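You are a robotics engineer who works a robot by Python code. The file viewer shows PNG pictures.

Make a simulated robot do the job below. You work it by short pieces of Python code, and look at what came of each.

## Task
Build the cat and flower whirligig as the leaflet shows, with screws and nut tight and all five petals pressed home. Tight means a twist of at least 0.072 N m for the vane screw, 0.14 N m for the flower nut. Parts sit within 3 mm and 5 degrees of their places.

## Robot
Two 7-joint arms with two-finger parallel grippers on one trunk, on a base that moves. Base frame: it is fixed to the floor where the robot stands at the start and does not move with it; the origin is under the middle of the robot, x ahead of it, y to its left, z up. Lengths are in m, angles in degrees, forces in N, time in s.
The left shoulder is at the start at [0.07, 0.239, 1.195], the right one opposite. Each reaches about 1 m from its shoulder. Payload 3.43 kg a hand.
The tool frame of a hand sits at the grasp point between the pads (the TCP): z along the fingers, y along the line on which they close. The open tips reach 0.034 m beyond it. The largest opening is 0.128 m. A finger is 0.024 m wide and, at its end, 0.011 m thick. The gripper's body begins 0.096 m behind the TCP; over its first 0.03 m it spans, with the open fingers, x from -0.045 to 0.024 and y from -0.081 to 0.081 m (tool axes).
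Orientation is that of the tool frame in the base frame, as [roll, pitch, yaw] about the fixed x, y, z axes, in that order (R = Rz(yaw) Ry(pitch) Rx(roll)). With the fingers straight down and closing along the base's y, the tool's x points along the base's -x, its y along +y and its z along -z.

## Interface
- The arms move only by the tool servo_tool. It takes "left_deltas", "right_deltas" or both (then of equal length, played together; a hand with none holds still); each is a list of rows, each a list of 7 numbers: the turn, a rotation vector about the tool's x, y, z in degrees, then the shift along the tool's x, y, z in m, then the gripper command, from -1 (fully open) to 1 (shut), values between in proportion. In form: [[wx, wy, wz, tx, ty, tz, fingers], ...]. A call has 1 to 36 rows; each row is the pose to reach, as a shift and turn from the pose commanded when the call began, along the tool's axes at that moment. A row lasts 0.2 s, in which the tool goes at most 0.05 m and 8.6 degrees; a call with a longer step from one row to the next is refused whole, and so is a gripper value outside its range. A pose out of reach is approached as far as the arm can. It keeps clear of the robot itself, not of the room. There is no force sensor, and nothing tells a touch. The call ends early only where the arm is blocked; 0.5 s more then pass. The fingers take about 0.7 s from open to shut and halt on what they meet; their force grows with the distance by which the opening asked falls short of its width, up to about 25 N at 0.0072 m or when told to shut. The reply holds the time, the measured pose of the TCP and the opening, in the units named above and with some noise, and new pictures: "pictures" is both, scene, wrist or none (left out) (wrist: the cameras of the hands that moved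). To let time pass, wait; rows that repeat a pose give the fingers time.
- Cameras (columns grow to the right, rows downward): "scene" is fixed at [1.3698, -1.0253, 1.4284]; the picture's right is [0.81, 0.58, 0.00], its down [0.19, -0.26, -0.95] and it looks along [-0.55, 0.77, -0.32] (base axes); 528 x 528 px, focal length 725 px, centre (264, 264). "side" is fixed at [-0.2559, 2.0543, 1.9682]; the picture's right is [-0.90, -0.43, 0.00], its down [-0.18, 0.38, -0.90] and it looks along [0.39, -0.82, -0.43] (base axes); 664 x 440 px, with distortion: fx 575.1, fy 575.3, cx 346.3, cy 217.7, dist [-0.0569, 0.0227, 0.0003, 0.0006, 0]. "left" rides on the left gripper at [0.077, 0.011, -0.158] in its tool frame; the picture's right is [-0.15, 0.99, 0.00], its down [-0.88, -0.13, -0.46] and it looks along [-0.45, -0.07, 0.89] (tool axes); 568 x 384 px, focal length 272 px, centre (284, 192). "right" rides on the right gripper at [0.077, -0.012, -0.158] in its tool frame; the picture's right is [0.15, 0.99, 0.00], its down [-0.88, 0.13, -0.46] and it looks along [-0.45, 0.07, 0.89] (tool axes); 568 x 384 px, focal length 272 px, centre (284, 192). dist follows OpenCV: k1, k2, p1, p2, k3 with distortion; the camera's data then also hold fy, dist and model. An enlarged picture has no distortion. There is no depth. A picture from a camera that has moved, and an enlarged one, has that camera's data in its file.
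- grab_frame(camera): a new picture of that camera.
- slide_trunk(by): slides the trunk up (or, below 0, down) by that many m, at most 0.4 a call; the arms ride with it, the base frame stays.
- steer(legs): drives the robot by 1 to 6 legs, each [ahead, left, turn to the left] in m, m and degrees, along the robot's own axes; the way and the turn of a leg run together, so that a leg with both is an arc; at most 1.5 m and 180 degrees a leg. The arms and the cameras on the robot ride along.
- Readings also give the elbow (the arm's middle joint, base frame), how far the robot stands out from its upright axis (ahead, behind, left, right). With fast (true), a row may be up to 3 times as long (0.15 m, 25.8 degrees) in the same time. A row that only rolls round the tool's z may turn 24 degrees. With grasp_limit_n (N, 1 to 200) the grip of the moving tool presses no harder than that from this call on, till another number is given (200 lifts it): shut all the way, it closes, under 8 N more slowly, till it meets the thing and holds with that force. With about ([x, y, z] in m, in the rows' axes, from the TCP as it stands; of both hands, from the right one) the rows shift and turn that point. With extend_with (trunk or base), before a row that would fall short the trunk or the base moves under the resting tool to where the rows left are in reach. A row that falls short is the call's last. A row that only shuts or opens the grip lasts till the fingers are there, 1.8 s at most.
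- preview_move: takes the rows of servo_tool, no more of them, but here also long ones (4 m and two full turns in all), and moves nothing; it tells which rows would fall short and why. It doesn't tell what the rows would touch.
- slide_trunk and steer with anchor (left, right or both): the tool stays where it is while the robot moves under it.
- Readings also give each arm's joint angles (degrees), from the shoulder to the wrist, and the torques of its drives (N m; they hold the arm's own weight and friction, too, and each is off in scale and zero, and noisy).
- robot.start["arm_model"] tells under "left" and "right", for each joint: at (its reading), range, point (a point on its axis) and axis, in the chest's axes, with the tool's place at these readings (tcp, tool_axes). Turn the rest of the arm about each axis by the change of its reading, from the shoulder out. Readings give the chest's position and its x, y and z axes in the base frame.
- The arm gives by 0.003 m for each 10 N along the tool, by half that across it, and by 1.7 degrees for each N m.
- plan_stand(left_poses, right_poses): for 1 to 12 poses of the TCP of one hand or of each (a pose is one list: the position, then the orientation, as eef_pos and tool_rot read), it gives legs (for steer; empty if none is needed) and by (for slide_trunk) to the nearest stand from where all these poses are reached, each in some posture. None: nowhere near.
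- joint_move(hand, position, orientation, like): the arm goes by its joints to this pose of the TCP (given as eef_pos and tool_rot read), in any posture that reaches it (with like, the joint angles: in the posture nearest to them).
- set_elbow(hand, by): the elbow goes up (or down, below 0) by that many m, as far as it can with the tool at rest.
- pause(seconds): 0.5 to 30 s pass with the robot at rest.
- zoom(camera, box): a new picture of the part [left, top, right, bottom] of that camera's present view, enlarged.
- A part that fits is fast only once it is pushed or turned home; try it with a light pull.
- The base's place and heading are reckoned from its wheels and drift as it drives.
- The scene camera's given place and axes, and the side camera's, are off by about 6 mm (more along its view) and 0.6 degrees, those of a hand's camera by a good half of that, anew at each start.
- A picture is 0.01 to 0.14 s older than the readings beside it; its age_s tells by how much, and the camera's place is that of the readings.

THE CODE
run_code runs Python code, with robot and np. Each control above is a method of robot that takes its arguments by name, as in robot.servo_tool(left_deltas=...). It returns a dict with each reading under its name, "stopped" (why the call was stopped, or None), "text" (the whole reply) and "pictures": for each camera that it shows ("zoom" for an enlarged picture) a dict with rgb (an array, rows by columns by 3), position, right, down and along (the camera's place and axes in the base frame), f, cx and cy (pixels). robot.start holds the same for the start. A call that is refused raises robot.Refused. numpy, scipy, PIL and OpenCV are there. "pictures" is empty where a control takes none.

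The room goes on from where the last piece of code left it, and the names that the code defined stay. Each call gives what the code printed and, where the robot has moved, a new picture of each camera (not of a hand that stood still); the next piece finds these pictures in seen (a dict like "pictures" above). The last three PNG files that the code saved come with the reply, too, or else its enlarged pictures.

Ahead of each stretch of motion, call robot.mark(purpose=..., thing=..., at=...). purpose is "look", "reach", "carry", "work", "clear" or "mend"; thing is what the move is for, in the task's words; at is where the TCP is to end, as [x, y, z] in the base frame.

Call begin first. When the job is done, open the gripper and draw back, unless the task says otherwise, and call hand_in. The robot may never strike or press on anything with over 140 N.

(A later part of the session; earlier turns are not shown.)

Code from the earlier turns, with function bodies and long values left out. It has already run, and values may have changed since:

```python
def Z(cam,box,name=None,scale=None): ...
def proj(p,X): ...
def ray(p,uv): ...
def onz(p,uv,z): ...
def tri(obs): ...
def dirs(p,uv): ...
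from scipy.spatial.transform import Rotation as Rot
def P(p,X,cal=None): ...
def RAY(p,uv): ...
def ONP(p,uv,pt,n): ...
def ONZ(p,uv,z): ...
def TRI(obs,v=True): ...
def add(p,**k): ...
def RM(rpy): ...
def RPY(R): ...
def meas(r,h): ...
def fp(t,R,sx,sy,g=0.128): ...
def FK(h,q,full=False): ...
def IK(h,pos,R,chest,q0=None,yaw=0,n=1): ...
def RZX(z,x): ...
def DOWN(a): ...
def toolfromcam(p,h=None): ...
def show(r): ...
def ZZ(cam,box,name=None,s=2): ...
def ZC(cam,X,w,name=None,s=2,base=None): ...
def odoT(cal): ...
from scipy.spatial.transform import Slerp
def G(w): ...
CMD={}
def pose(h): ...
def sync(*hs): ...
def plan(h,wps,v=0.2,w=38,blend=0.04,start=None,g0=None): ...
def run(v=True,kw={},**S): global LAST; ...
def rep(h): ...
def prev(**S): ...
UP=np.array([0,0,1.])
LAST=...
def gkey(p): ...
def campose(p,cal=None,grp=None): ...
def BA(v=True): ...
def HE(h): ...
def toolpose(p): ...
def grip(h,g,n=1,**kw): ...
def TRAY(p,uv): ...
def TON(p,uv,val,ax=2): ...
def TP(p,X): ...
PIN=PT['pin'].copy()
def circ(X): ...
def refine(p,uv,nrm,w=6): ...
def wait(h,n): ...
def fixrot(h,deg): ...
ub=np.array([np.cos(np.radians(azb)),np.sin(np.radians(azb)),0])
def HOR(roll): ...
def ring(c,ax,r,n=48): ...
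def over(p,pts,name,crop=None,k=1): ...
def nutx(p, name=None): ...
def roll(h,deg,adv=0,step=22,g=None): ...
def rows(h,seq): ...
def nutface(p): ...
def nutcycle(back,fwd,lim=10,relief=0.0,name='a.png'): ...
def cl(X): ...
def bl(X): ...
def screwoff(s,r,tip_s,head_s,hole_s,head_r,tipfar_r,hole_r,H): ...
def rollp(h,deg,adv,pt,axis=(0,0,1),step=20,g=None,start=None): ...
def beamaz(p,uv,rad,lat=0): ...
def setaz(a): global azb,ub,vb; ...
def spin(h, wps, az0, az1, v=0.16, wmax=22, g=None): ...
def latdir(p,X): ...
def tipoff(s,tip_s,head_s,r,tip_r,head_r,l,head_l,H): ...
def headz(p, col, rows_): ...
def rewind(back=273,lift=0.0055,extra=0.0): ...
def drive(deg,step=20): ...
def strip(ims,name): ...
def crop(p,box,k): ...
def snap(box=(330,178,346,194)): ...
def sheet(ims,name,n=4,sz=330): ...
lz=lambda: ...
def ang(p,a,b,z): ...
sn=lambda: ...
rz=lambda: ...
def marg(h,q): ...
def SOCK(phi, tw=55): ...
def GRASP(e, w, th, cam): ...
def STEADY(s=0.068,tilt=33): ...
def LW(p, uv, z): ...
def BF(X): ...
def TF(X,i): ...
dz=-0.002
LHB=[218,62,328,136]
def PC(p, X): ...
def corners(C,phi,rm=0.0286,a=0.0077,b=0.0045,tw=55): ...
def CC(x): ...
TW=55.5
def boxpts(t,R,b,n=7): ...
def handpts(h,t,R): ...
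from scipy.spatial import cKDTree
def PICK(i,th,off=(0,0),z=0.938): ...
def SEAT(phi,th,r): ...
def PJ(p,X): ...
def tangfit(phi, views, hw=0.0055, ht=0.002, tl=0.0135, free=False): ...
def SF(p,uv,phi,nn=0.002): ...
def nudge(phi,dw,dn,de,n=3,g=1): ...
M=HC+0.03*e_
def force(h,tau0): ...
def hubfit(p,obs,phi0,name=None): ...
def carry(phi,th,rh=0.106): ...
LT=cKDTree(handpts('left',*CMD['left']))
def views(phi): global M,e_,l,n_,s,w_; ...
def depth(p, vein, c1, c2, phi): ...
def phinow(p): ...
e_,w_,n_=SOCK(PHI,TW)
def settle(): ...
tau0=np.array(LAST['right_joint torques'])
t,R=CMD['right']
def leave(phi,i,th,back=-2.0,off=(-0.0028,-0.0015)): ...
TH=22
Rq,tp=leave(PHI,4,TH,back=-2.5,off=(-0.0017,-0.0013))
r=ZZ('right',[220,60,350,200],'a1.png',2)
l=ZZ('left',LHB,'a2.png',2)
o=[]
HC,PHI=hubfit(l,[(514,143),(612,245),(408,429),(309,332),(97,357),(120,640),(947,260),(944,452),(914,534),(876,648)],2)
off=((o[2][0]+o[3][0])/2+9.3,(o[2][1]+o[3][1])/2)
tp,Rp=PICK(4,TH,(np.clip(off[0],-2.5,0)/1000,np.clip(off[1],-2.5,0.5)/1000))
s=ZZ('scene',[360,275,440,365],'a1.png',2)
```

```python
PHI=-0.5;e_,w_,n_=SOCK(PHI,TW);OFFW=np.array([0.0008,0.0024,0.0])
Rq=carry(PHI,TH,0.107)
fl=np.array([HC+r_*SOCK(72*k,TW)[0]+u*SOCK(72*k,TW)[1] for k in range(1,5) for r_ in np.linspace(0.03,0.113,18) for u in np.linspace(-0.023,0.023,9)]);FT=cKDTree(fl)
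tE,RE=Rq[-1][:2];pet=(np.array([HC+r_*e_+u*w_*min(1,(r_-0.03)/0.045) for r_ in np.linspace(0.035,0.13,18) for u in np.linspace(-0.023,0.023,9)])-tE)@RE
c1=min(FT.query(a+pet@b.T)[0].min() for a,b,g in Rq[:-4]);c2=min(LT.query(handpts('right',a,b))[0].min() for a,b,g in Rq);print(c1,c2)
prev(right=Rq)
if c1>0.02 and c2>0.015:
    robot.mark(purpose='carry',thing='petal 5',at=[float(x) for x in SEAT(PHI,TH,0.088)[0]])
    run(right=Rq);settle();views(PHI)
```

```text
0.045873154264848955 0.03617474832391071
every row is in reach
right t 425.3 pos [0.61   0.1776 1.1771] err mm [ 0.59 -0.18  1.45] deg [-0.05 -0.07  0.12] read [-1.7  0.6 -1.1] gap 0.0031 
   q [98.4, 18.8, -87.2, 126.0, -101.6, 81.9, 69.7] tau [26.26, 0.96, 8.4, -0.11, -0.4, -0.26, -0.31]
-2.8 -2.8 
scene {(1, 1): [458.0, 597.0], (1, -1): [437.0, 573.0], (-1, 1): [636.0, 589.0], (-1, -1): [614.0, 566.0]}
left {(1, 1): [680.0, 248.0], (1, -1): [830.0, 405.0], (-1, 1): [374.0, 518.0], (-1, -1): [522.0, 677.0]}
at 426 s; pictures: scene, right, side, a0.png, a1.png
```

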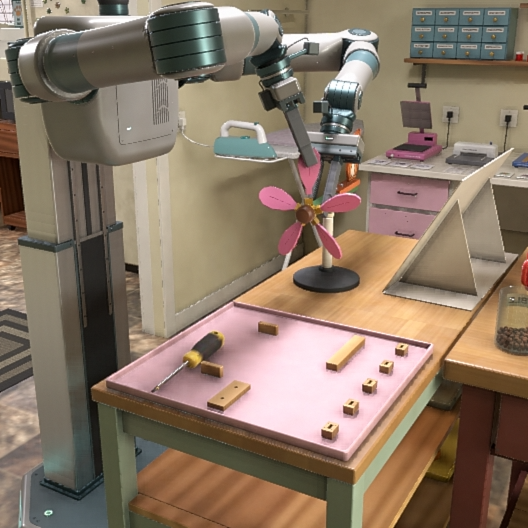

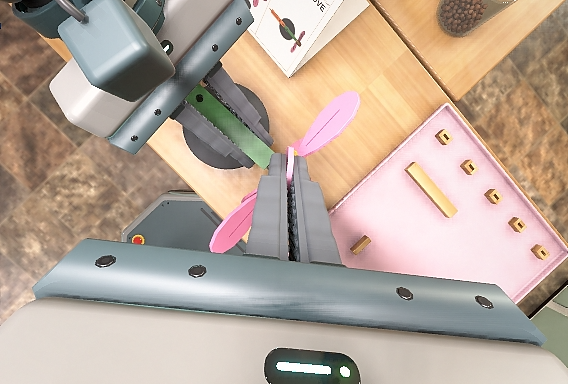

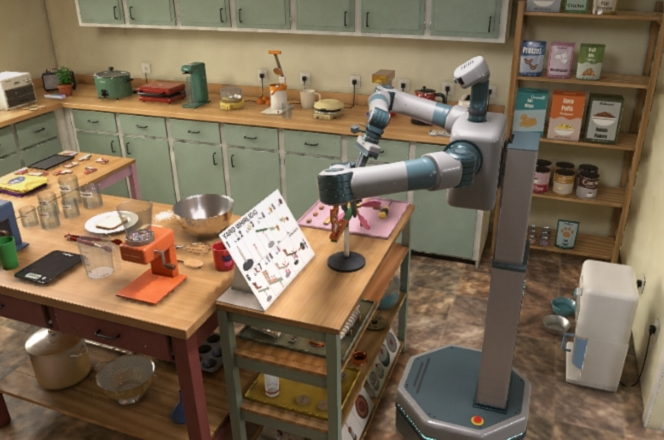

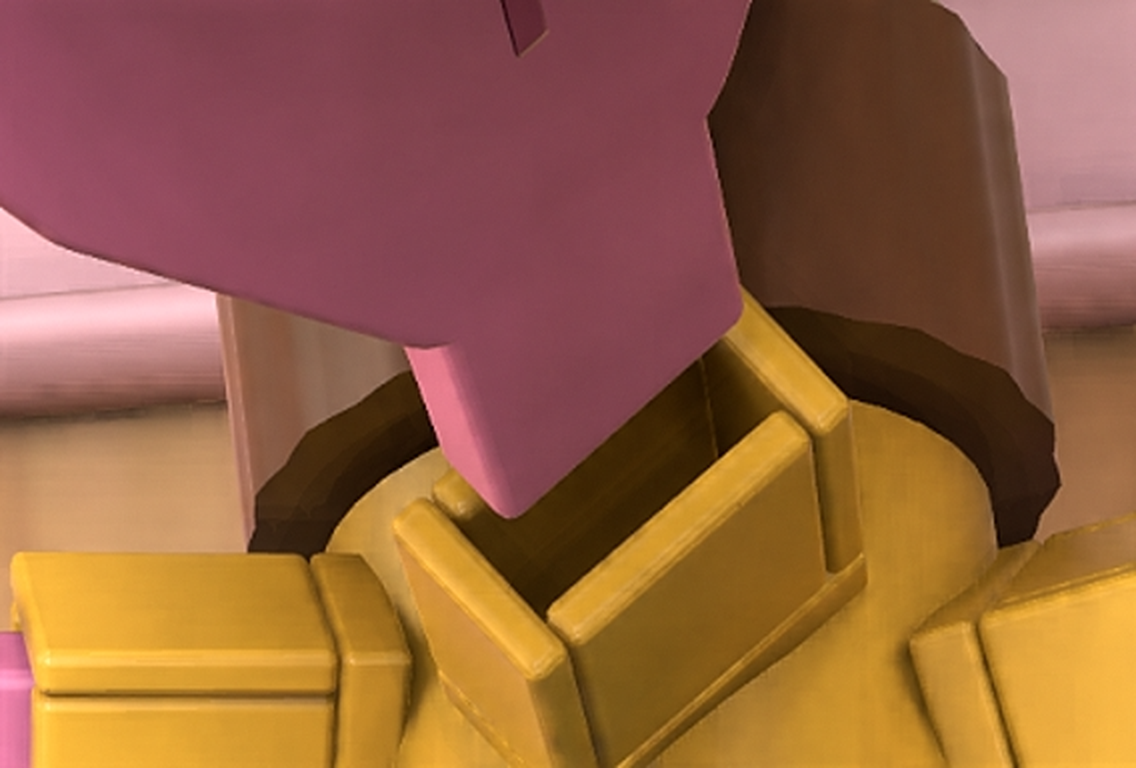

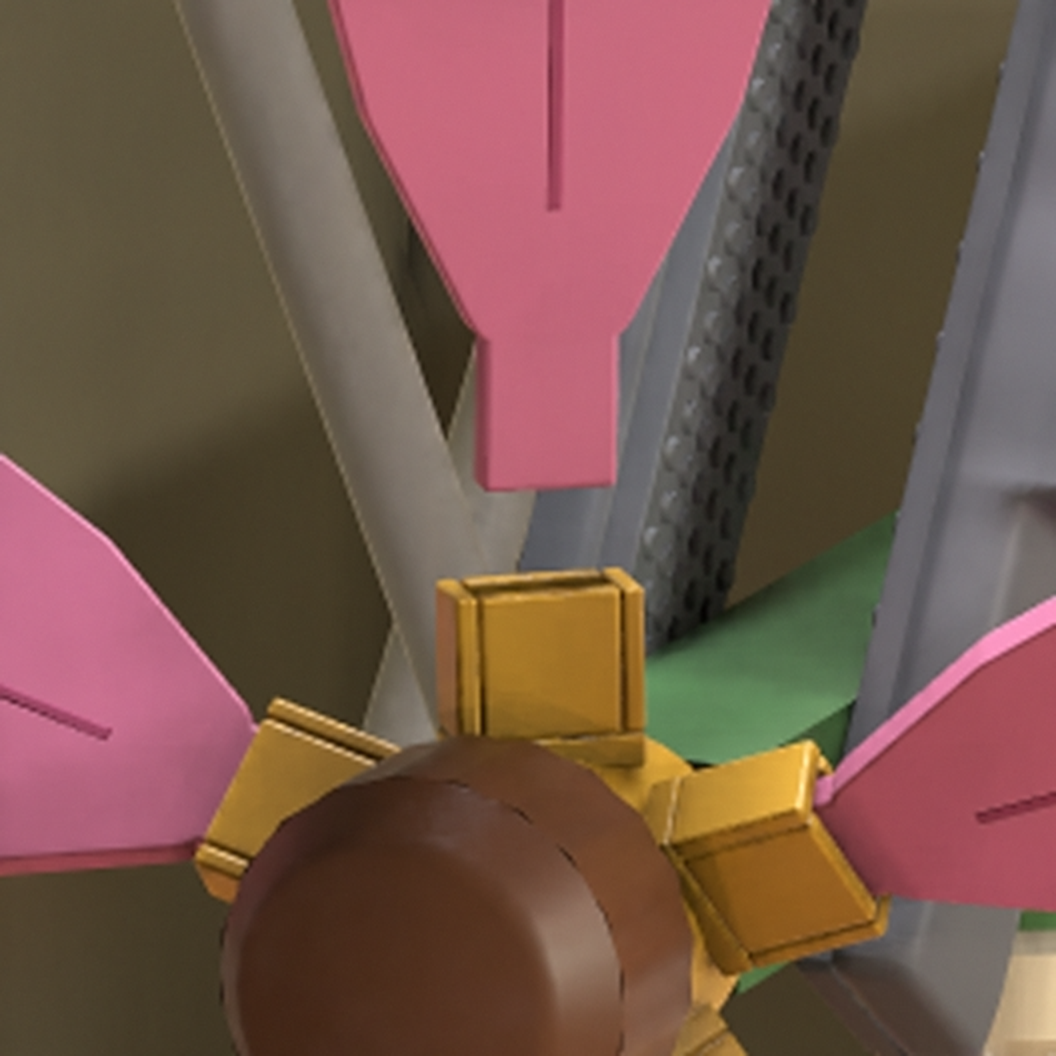

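```python
SKs={(1,1):(459,599),(1,-1):(437,578),(-1,1):(644,589),(-1,-1):(622,567)};SKl={(1,-1):(852,402),(-1,-1):(541,676),(-1,1):(388,519)}
x=tangfit(PHI,[(s,SKs,{(1,1,0):(487,492),(-1,1,0):(616,487),(1,1,1):(490,339),(-1,1,1):(619,334)}),
 (l,SKl,{(-1,-1,0):(512,523),(1,-1,0):(746,318),(-1,1,0):(441,450),(-1,-1,1):(447,346),(1,-1,1):(707,117)})],tl=0.013)
run(right=nudge(PHI,0.8*(-0.45-x[0]),0.8*(0.4-x[1]),2.0-x[2],n=3))
settle();views(PHI)
```

```text
scene socket off [4.3 2.1] res [[-4.0, 0.0], [-4.0, 2.0], [3.0, -2.0], [4.0, -1.0]]
left socket off [18.5 -1.1] res [[4.0, -2.0], [1.0, 0.0], [-5.0, 2.0]]
w,n,e mm, lean deg [-0.65 -1.11  8.17 -0.28] res [0.0, 0.0, 0.0, 0.0, 0.0, -0.0, 1.0, 0.0, 2.0, 3.0, 2.0, 1.0, -0.0, -1.0, -0.0, -3.0, -2.0, -1.0]
right t 426.5 pos [0.6119 0.1748 1.1705] err mm [ 1.67 -2.09  1.02] deg [-0.04 -0.09  0.19] read [-1.1  2.3 -1.5] gap 0.0031 
   q [97.8, 19.1, -87.7, 126.2, -102.6, 81.7, 69.6] tau [25.08, 2.08, 8.56, 0.65, -0.45, -0.28, -0.22]
-2.8 -2.8 
scene {(1, 1): [458.0, 597.0], (1, -1): [437.0, 573.0], (-1, 1): [636.0, 589.0], (-1, -1): [614.0, 566.0]}
left {(1, 1): [680.0, 248.0], (1, -1): [830.0, 405.0], (-1, 1): [374.0, 518.0], (-1, -1): [522.0, 677.0]}
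at 427 s; pictures: scene, right, side, a0.png, a1.png
```

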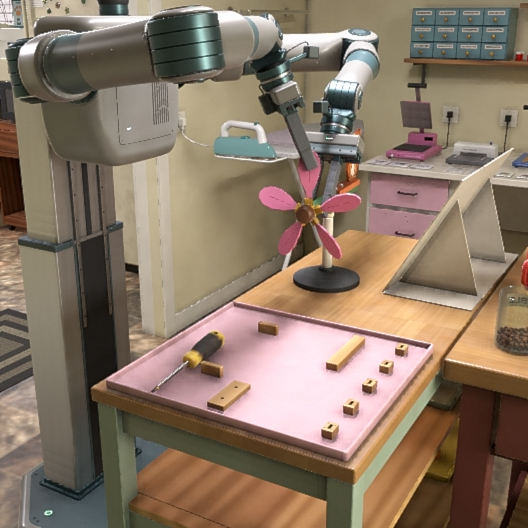

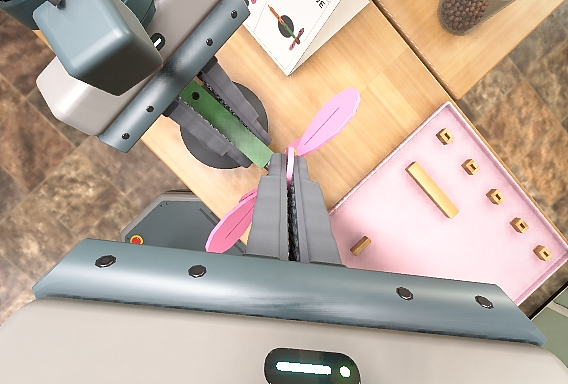

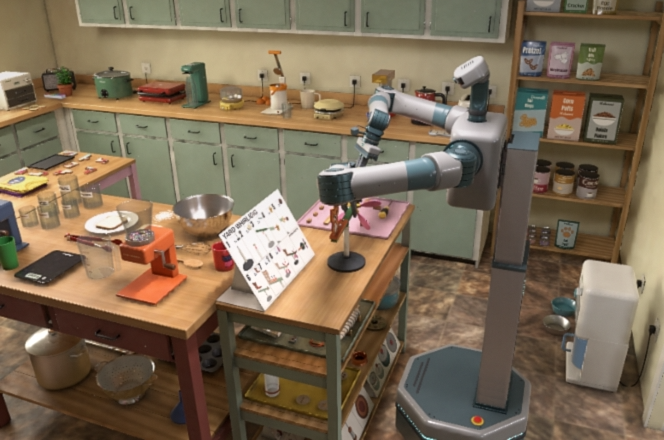

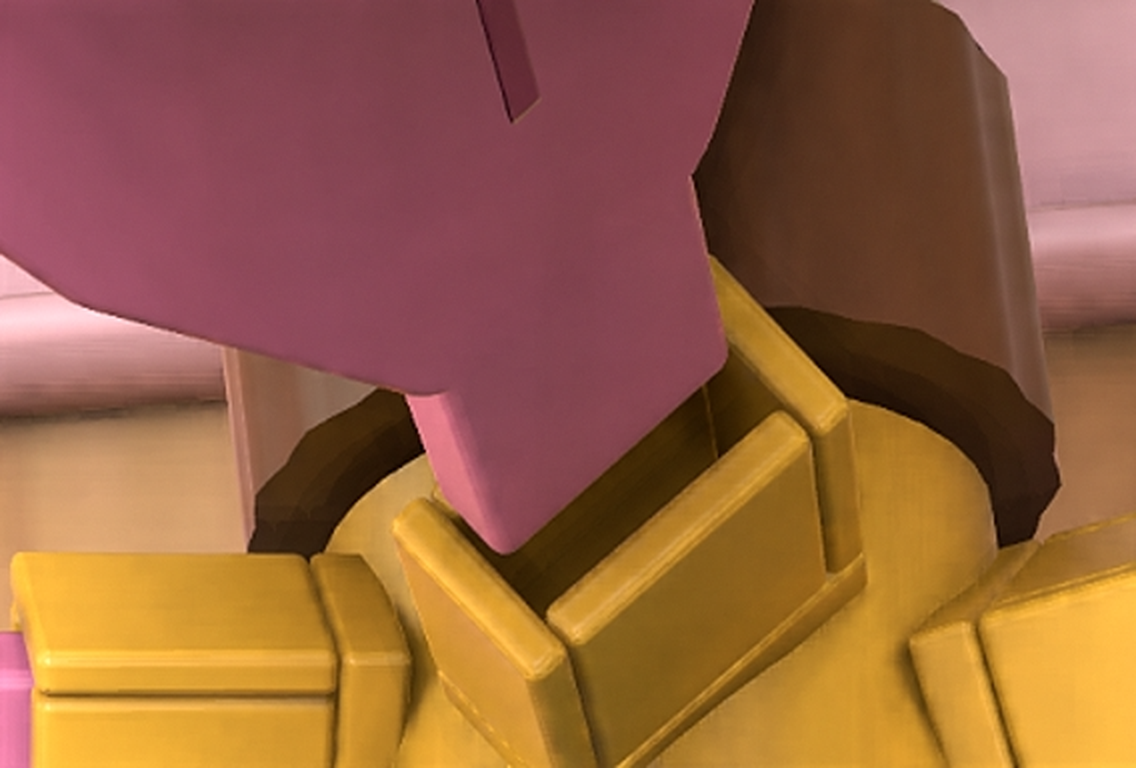

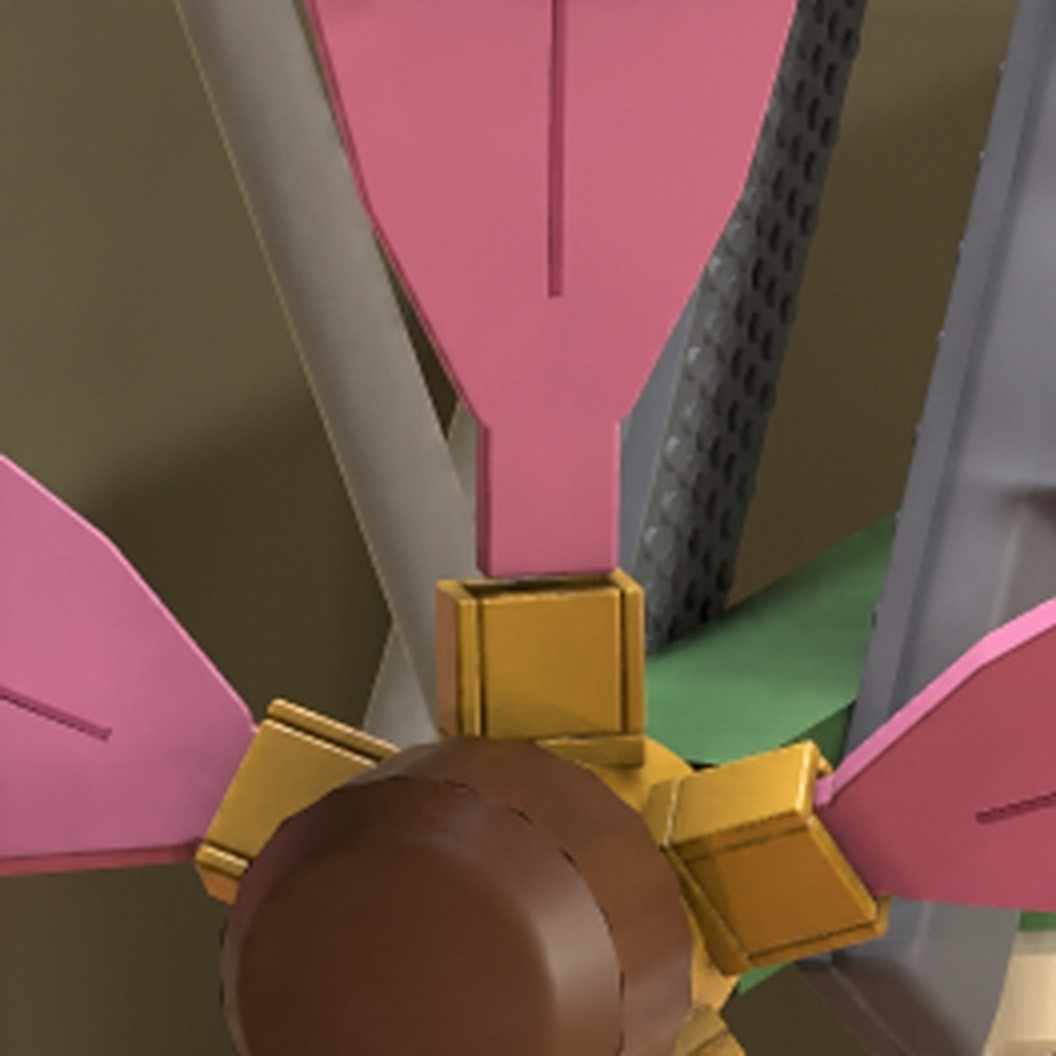

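```python
x=tangfit(PHI,[(s,SKs,{(1,1,0):(488,578),(-1,1,0):(617,573),(1,1,1):(491,425),(-1,1,1):(620,420)}),
 (l,SKl,{(-1,-1,0):(506,558),(1,-1,0):(730,361),(-1,1,0):(437,489),(-1,-1,1):(444,393),(1,-1,1):(692,175)})],tl=0.013)
tau0=np.array(LAST['right_joint torques'])
t,R=CMD['right'];d=(0.65*(-0.4-x[0])*w_+0.65*(0.4-x[1])*n_)/1000;print(d)
robot.mark(purpose='work',thing='petal 5',at=[float(v) for v in t-0.014*e_])
if np.linalg.norm(d)<0.0012:
    run(right=[(t+d,R,1),(t+d-0.0003*e_,R,1),(t+d-(x[2]+1.8)/1000*e_,R,1)]);print(force('right',tau0))
    views(PHI)
```

```text
scene socket off [4.3 2.1] res [[-4.0, 0.0], [-4.0, 2.0], [3.0, -2.0], [4.0, -1.0]]
left socket off [18.5 -1.1] res [[4.0, -2.0], [1.0, 0.0], [-5.0, 2.0]]
w,n,e mm, lean deg [-0.35  1.24  1.4  -0.25] res [1.0, 0.0, 1.0, 0.0, 1.0, 0.0, 1.0, 0.0, 2.0, 3.0, 2.0, 2.0, 1.0, -2.0, 0.0, -3.0, -3.0, -1.0]
[-0.0004  0.0004 -0.    ]
right t 427.5 pos [0.612  0.1747 1.1671] err mm [ 2.11 -2.52  0.92] deg [-0.04  0.03  0.11] read [-2.   1.9  1. ] gap 0.0031 
   q [97.5, 19.1, -87.9, 126.2, -103.0, 81.6, 69.6] tau [25.27, 0.9, 9.17, 0.39, -0.47, -0.25, -0.17]
[-0.3 -0.1  1.1]
scene {(1, 1): [458.0, 597.0], (1, -1): [437.0, 573.0], (-1, 1): [636.0, 589.0], (-1, -1): [614.0, 566.0]}
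left {(1, 1): [680.0, 248.0], (1, -1): [830.0, 405.0], (-1, 1): [374.0, 518.0], (-1, -1): [522.0, 677.0]}
at 428 s; pictures: scene, side, a0.png, a1.png
```

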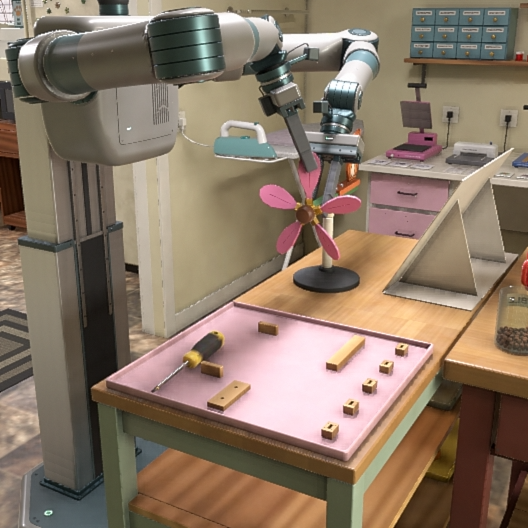

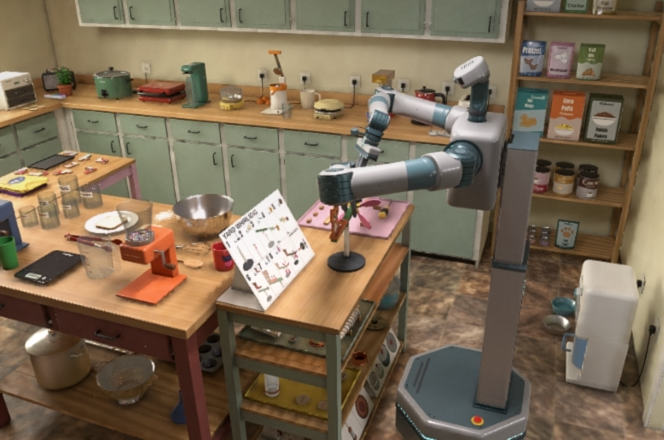

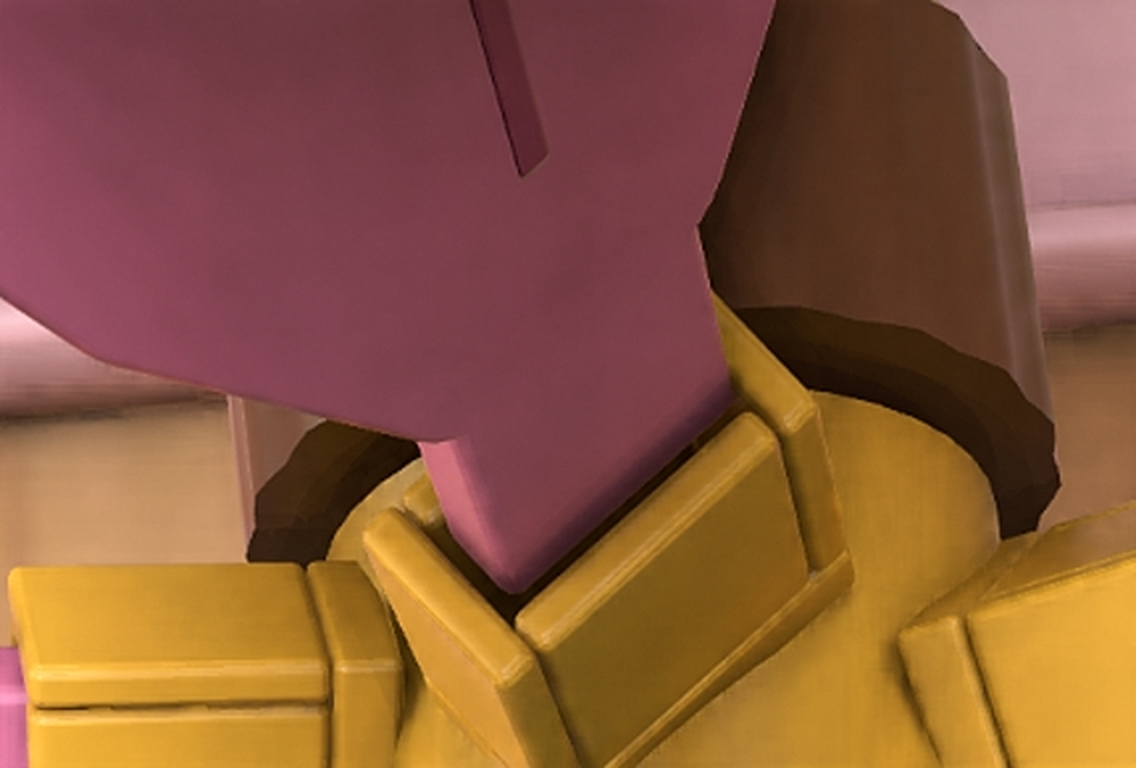

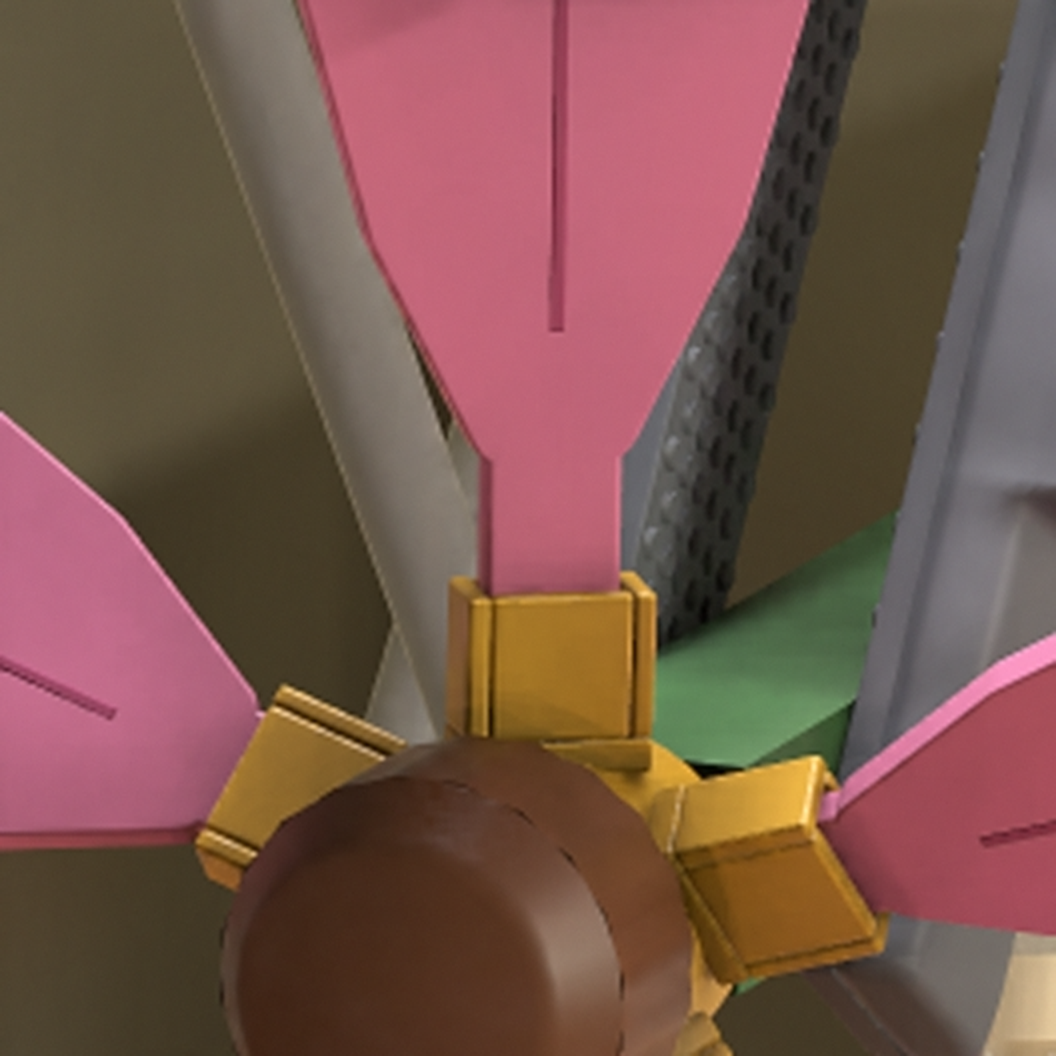

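```python
t,R=CMD['right']
run(right=[(t-d/1000*e_,R,1) for d in(3,6,9,11.5,13.5,15.3)]);print(force('right',tau0))
sp=ZC('scene',M,44,'a2.png',2)
run(right=nudge(PHI,0,0,7.8,n=3));print(force('right',tau0))
views(PHI)
```

```text
right t 429.1 pos [0.6103 0.1767 1.1546] err mm [ 0.28 -0.58  3.69] deg [ 0.08 -0.16  0.21] read [-1.5 -0.7 -0.9] gap 0.0031 
   q [96.7, 19.0, -89.4, 126.7, -104.9, 80.8, 70.4] tau [21.33, 0.58, 5.05, 1.48, 0.16, -0.33, -0.25]
[ 0.1  1.7 -9.5]
right t 430.1 pos [0.6112 0.1769 1.1577] err mm [ 1.26 -0.36 -0.98] deg [-0.02 -0.07  0.18] read [-1.   0.2 -0.3] gap 0.0031 
   q [97.0, 19.0, -89.0, 126.4, -104.0, 81.0, 70.0] tau [27.75, 0.95, 9.11, 0.16, -0.5, -0.27, -0.24]
[-0.6 -0.7  3.1]
scene {(1, 1): [458.0, 597.0], (1, -1): [437.0, 573.0], (-1, 1): [636.0, 589.0], (-1, -1): [614.0, 566.0]}
left {(1, 1): [680.0, 248.0], (1, -1): [830.0, 405.0], (-1, 1): [374.0, 518.0], (-1, -1): [522.0, 677.0]}
at 430 s; pictures: scene, right, side, a2.png, a0.png, a1.png
```

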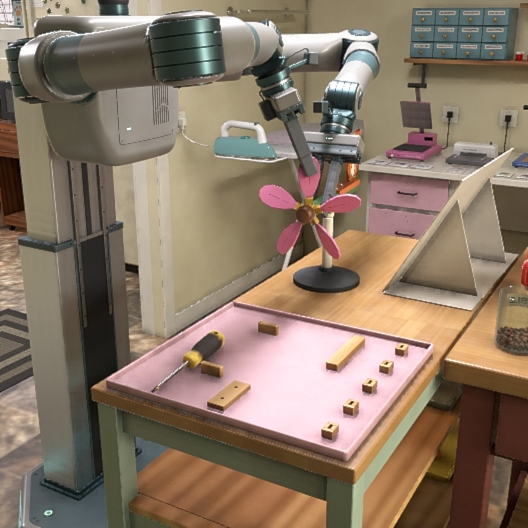

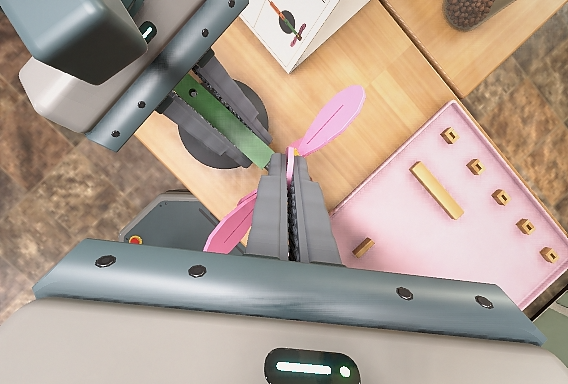

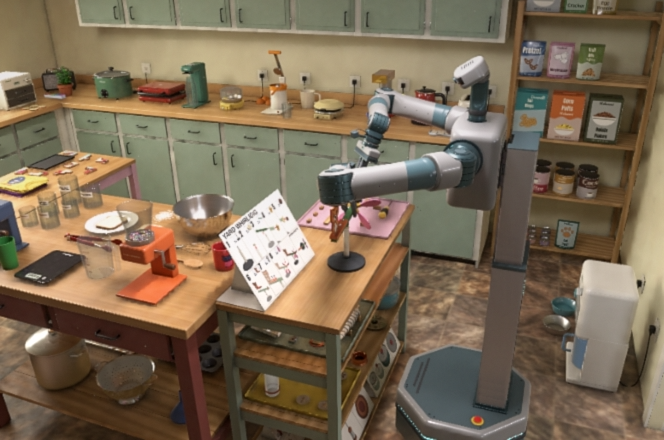

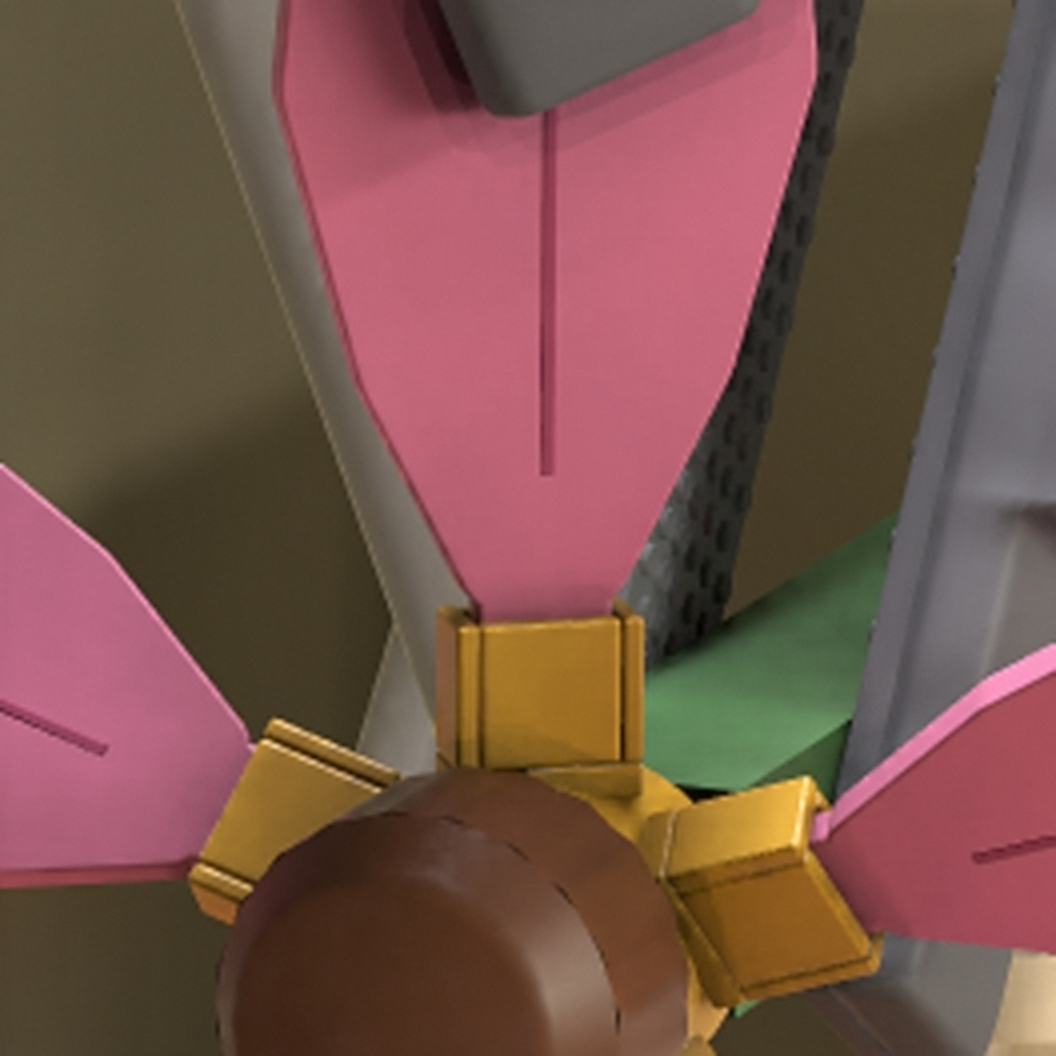

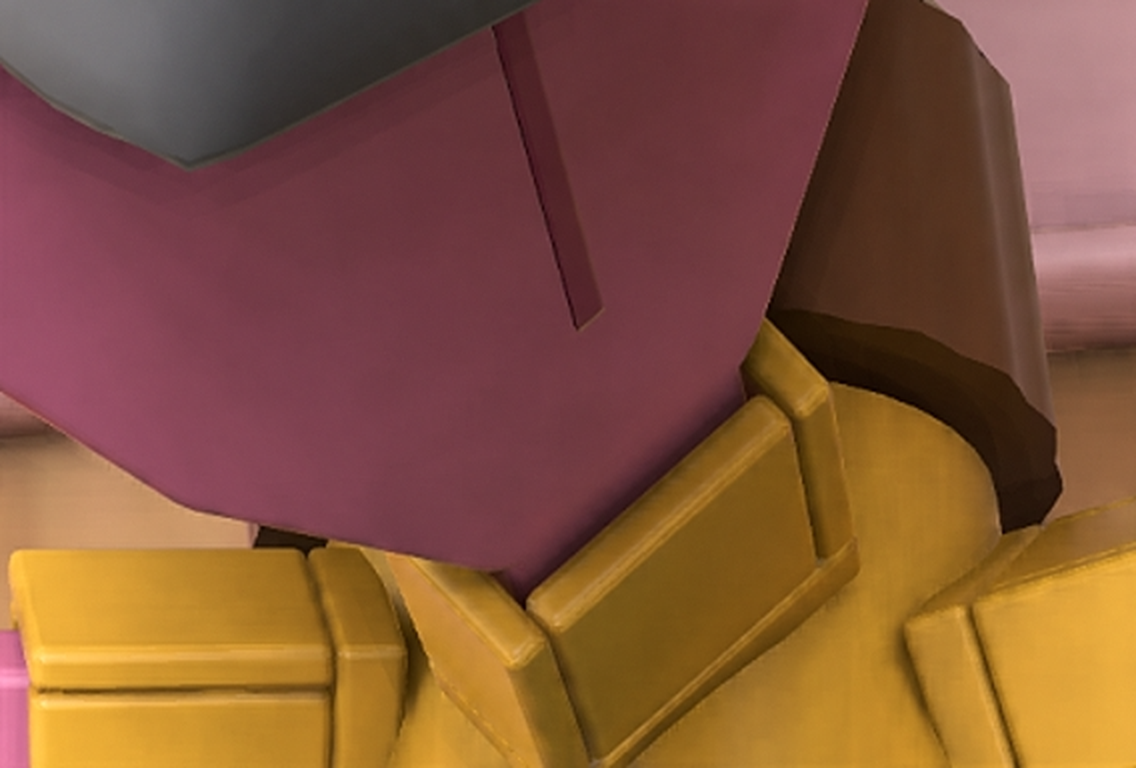

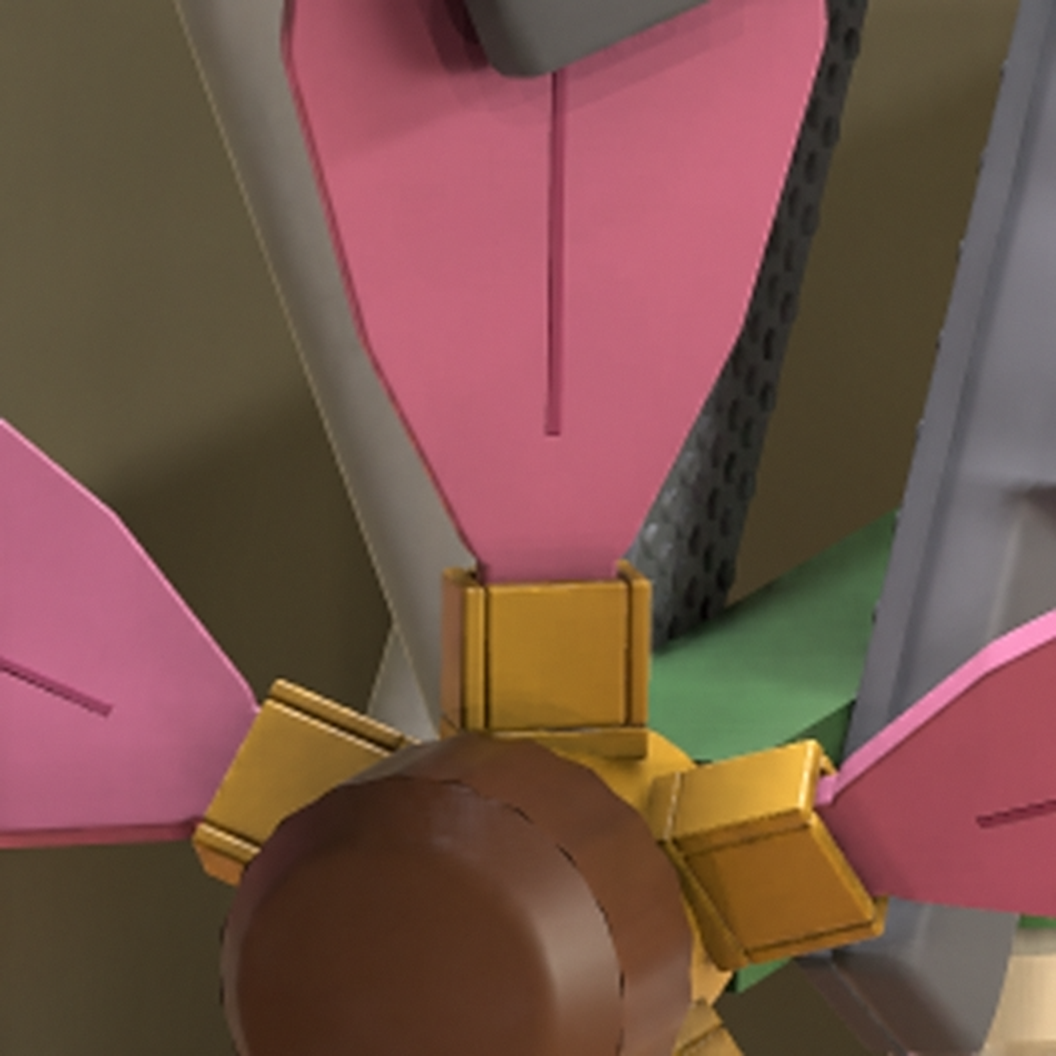

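```python
t,R=CMD['right'];t=t-0.002*e_;gp=G(0.03);out=t-R[:,2]*0.065
Rq=[(t,R,1),(t,R,gp),(t,R,gp)]+plan('right',[(out,R,gp,0.13),(out+[0.05,-0.15,0.0],R,-1,0.16)],start=(t,R),g0=gp)
tl,Rl=CMD['left'];gl=G(0.05);ol=tl-Rl[:,2]*0.085
L=wait('left',5)+[(tl,Rl,G(0.024)),(tl,Rl,G(0.032)),(tl,Rl,gl)]+plan('left',[(ol,Rl,gl,0.1),(ol+[-0.02,0.01,0.12],Rl,-1,0.13)],g0=gl)
cat=np.array([np.r_[PIN[:2],z]+s_*ub for s_ in np.linspace(0.10,0.175,8) for z in np.linspace(1.06,1.18,13)]);CT=cKDTree(cat)
def handw(h,t,R,g):
    w=(1-g)/2*0.128/2;return np.vstack([handpts(h,t,R),boxpts(t,R,[(-0.012,0.012),(-w-0.015,w+0.015),(-0.096,0.034)])])
print([round(CT.query(handw('left',*a))[0].min(),3) for a in L])
n=max(len(L),len(Rq));print([round(cKDTree(handw('left',*L[min(i,len(L)-1)])).query(handw('right',*Rq[min(i,len(Rq)-1)]))[0].min(),3) for i in range(n)])
prev(left=L,right=Rq)
```

```text
[np.float64(0.03), np.float64(0.03), np.float64(0.03), np.float64(0.03), np.float64(0.03), np.float64(0.03), np.float64(0.03), np.float64(0.03), np.float64(0.029), np.float64(0.024), np.float64(0.024), np.float64(0.024), np.float64(0.028), np.float64(0.044), np.float64(0.068), np.float64(0.091), np.float64(0.106), np.float64(0.112)]
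[np.float64(0.029), np.float64(0.029), np.float64(0.029), np.float64(0.038), np.float64(0.043), np.float64(0.046), np.float64(0.061), np.float64(0.082), np.float64(0.111), np.float64(0.146), np.float64(0.177), np.float64(0.186), np.float64(0.185), np.float64(0.18), np.float64(0.178), np.float64(0.18), np.float64(0.185), np.float64(0.188)]
every row is in reach
at 430 s; pictures: scene, side
```

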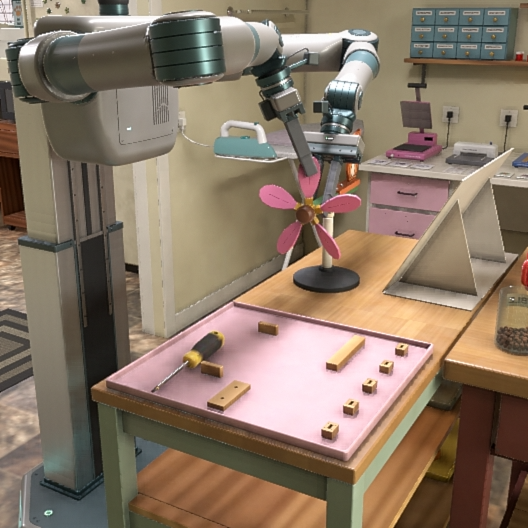

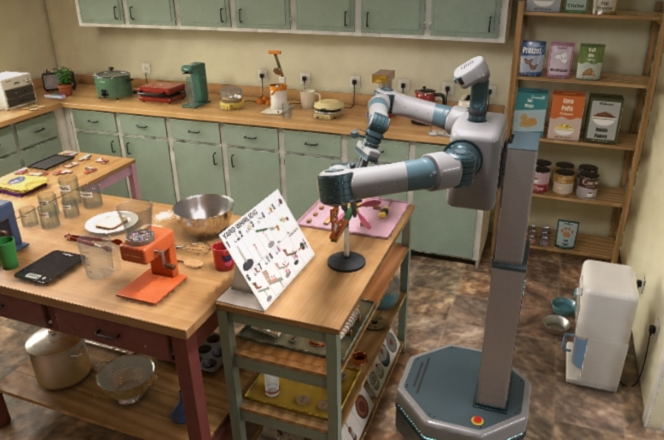

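```python
ol=tl+0.085*(0.3*ub+0.954*UP)
L=wait('left',5)+[(tl,Rl,G(0.024)),(tl,Rl,G(0.032)),(tl,Rl,gl)]+plan('left',[(ol,Rl,gl,0.1),(ol+[-0.025,0.02,0.11],Rl,-1,0.13)],g0=gl)
print(min(CT.query(handw('left',*a))[0].min() for a in L))
robot.mark(purpose='clear',thing='whirligig',at=[float(v) for v in Rq[-1][0]])
run(left=L,right=Rq)
s=ZZ('scene',[235,125,395,300],'a0.png',2)
s2=ZZ('scene',[280,175,360,255],'a1.png',2)
l=ZC('left',np.r_[PIN[:2],1.05]-0.03*ub,330,'a2.png',2)
```

```text
0.029720585735466667
left t 435.0 pos [0.575  0.2844 1.2521] err mm [ 0.24  1.25 -0.04] deg [-0.11 -0.14 -0.  ] read [ 2.2  1.  -2.3] gap 0.1279 
   q [113.0, 57.7, -96.7, 128.1, -63.2, 60.6, -17.7] tau [16.52, -3.18, 9.14, -2.86, -0.2, -0.69, -0.2]
right t 435.0 pos [0.6417 0.0096 1.2177] err mm [-0.61 -0.3   0.89] deg [0.09 0.03 0.26] read [ 0.   0.5 -0.5] gap 0.1281 
   q [100.5, 45.2, -82.1, 132.6, -91.6, 81.5, 49.8] tau [22.63, -0.31, 7.69, -1.2, -0.25, -0.36, -0.18]
at 435 s; pictures: scene, right, left, side, a0.png, a1.png, a2.png
```

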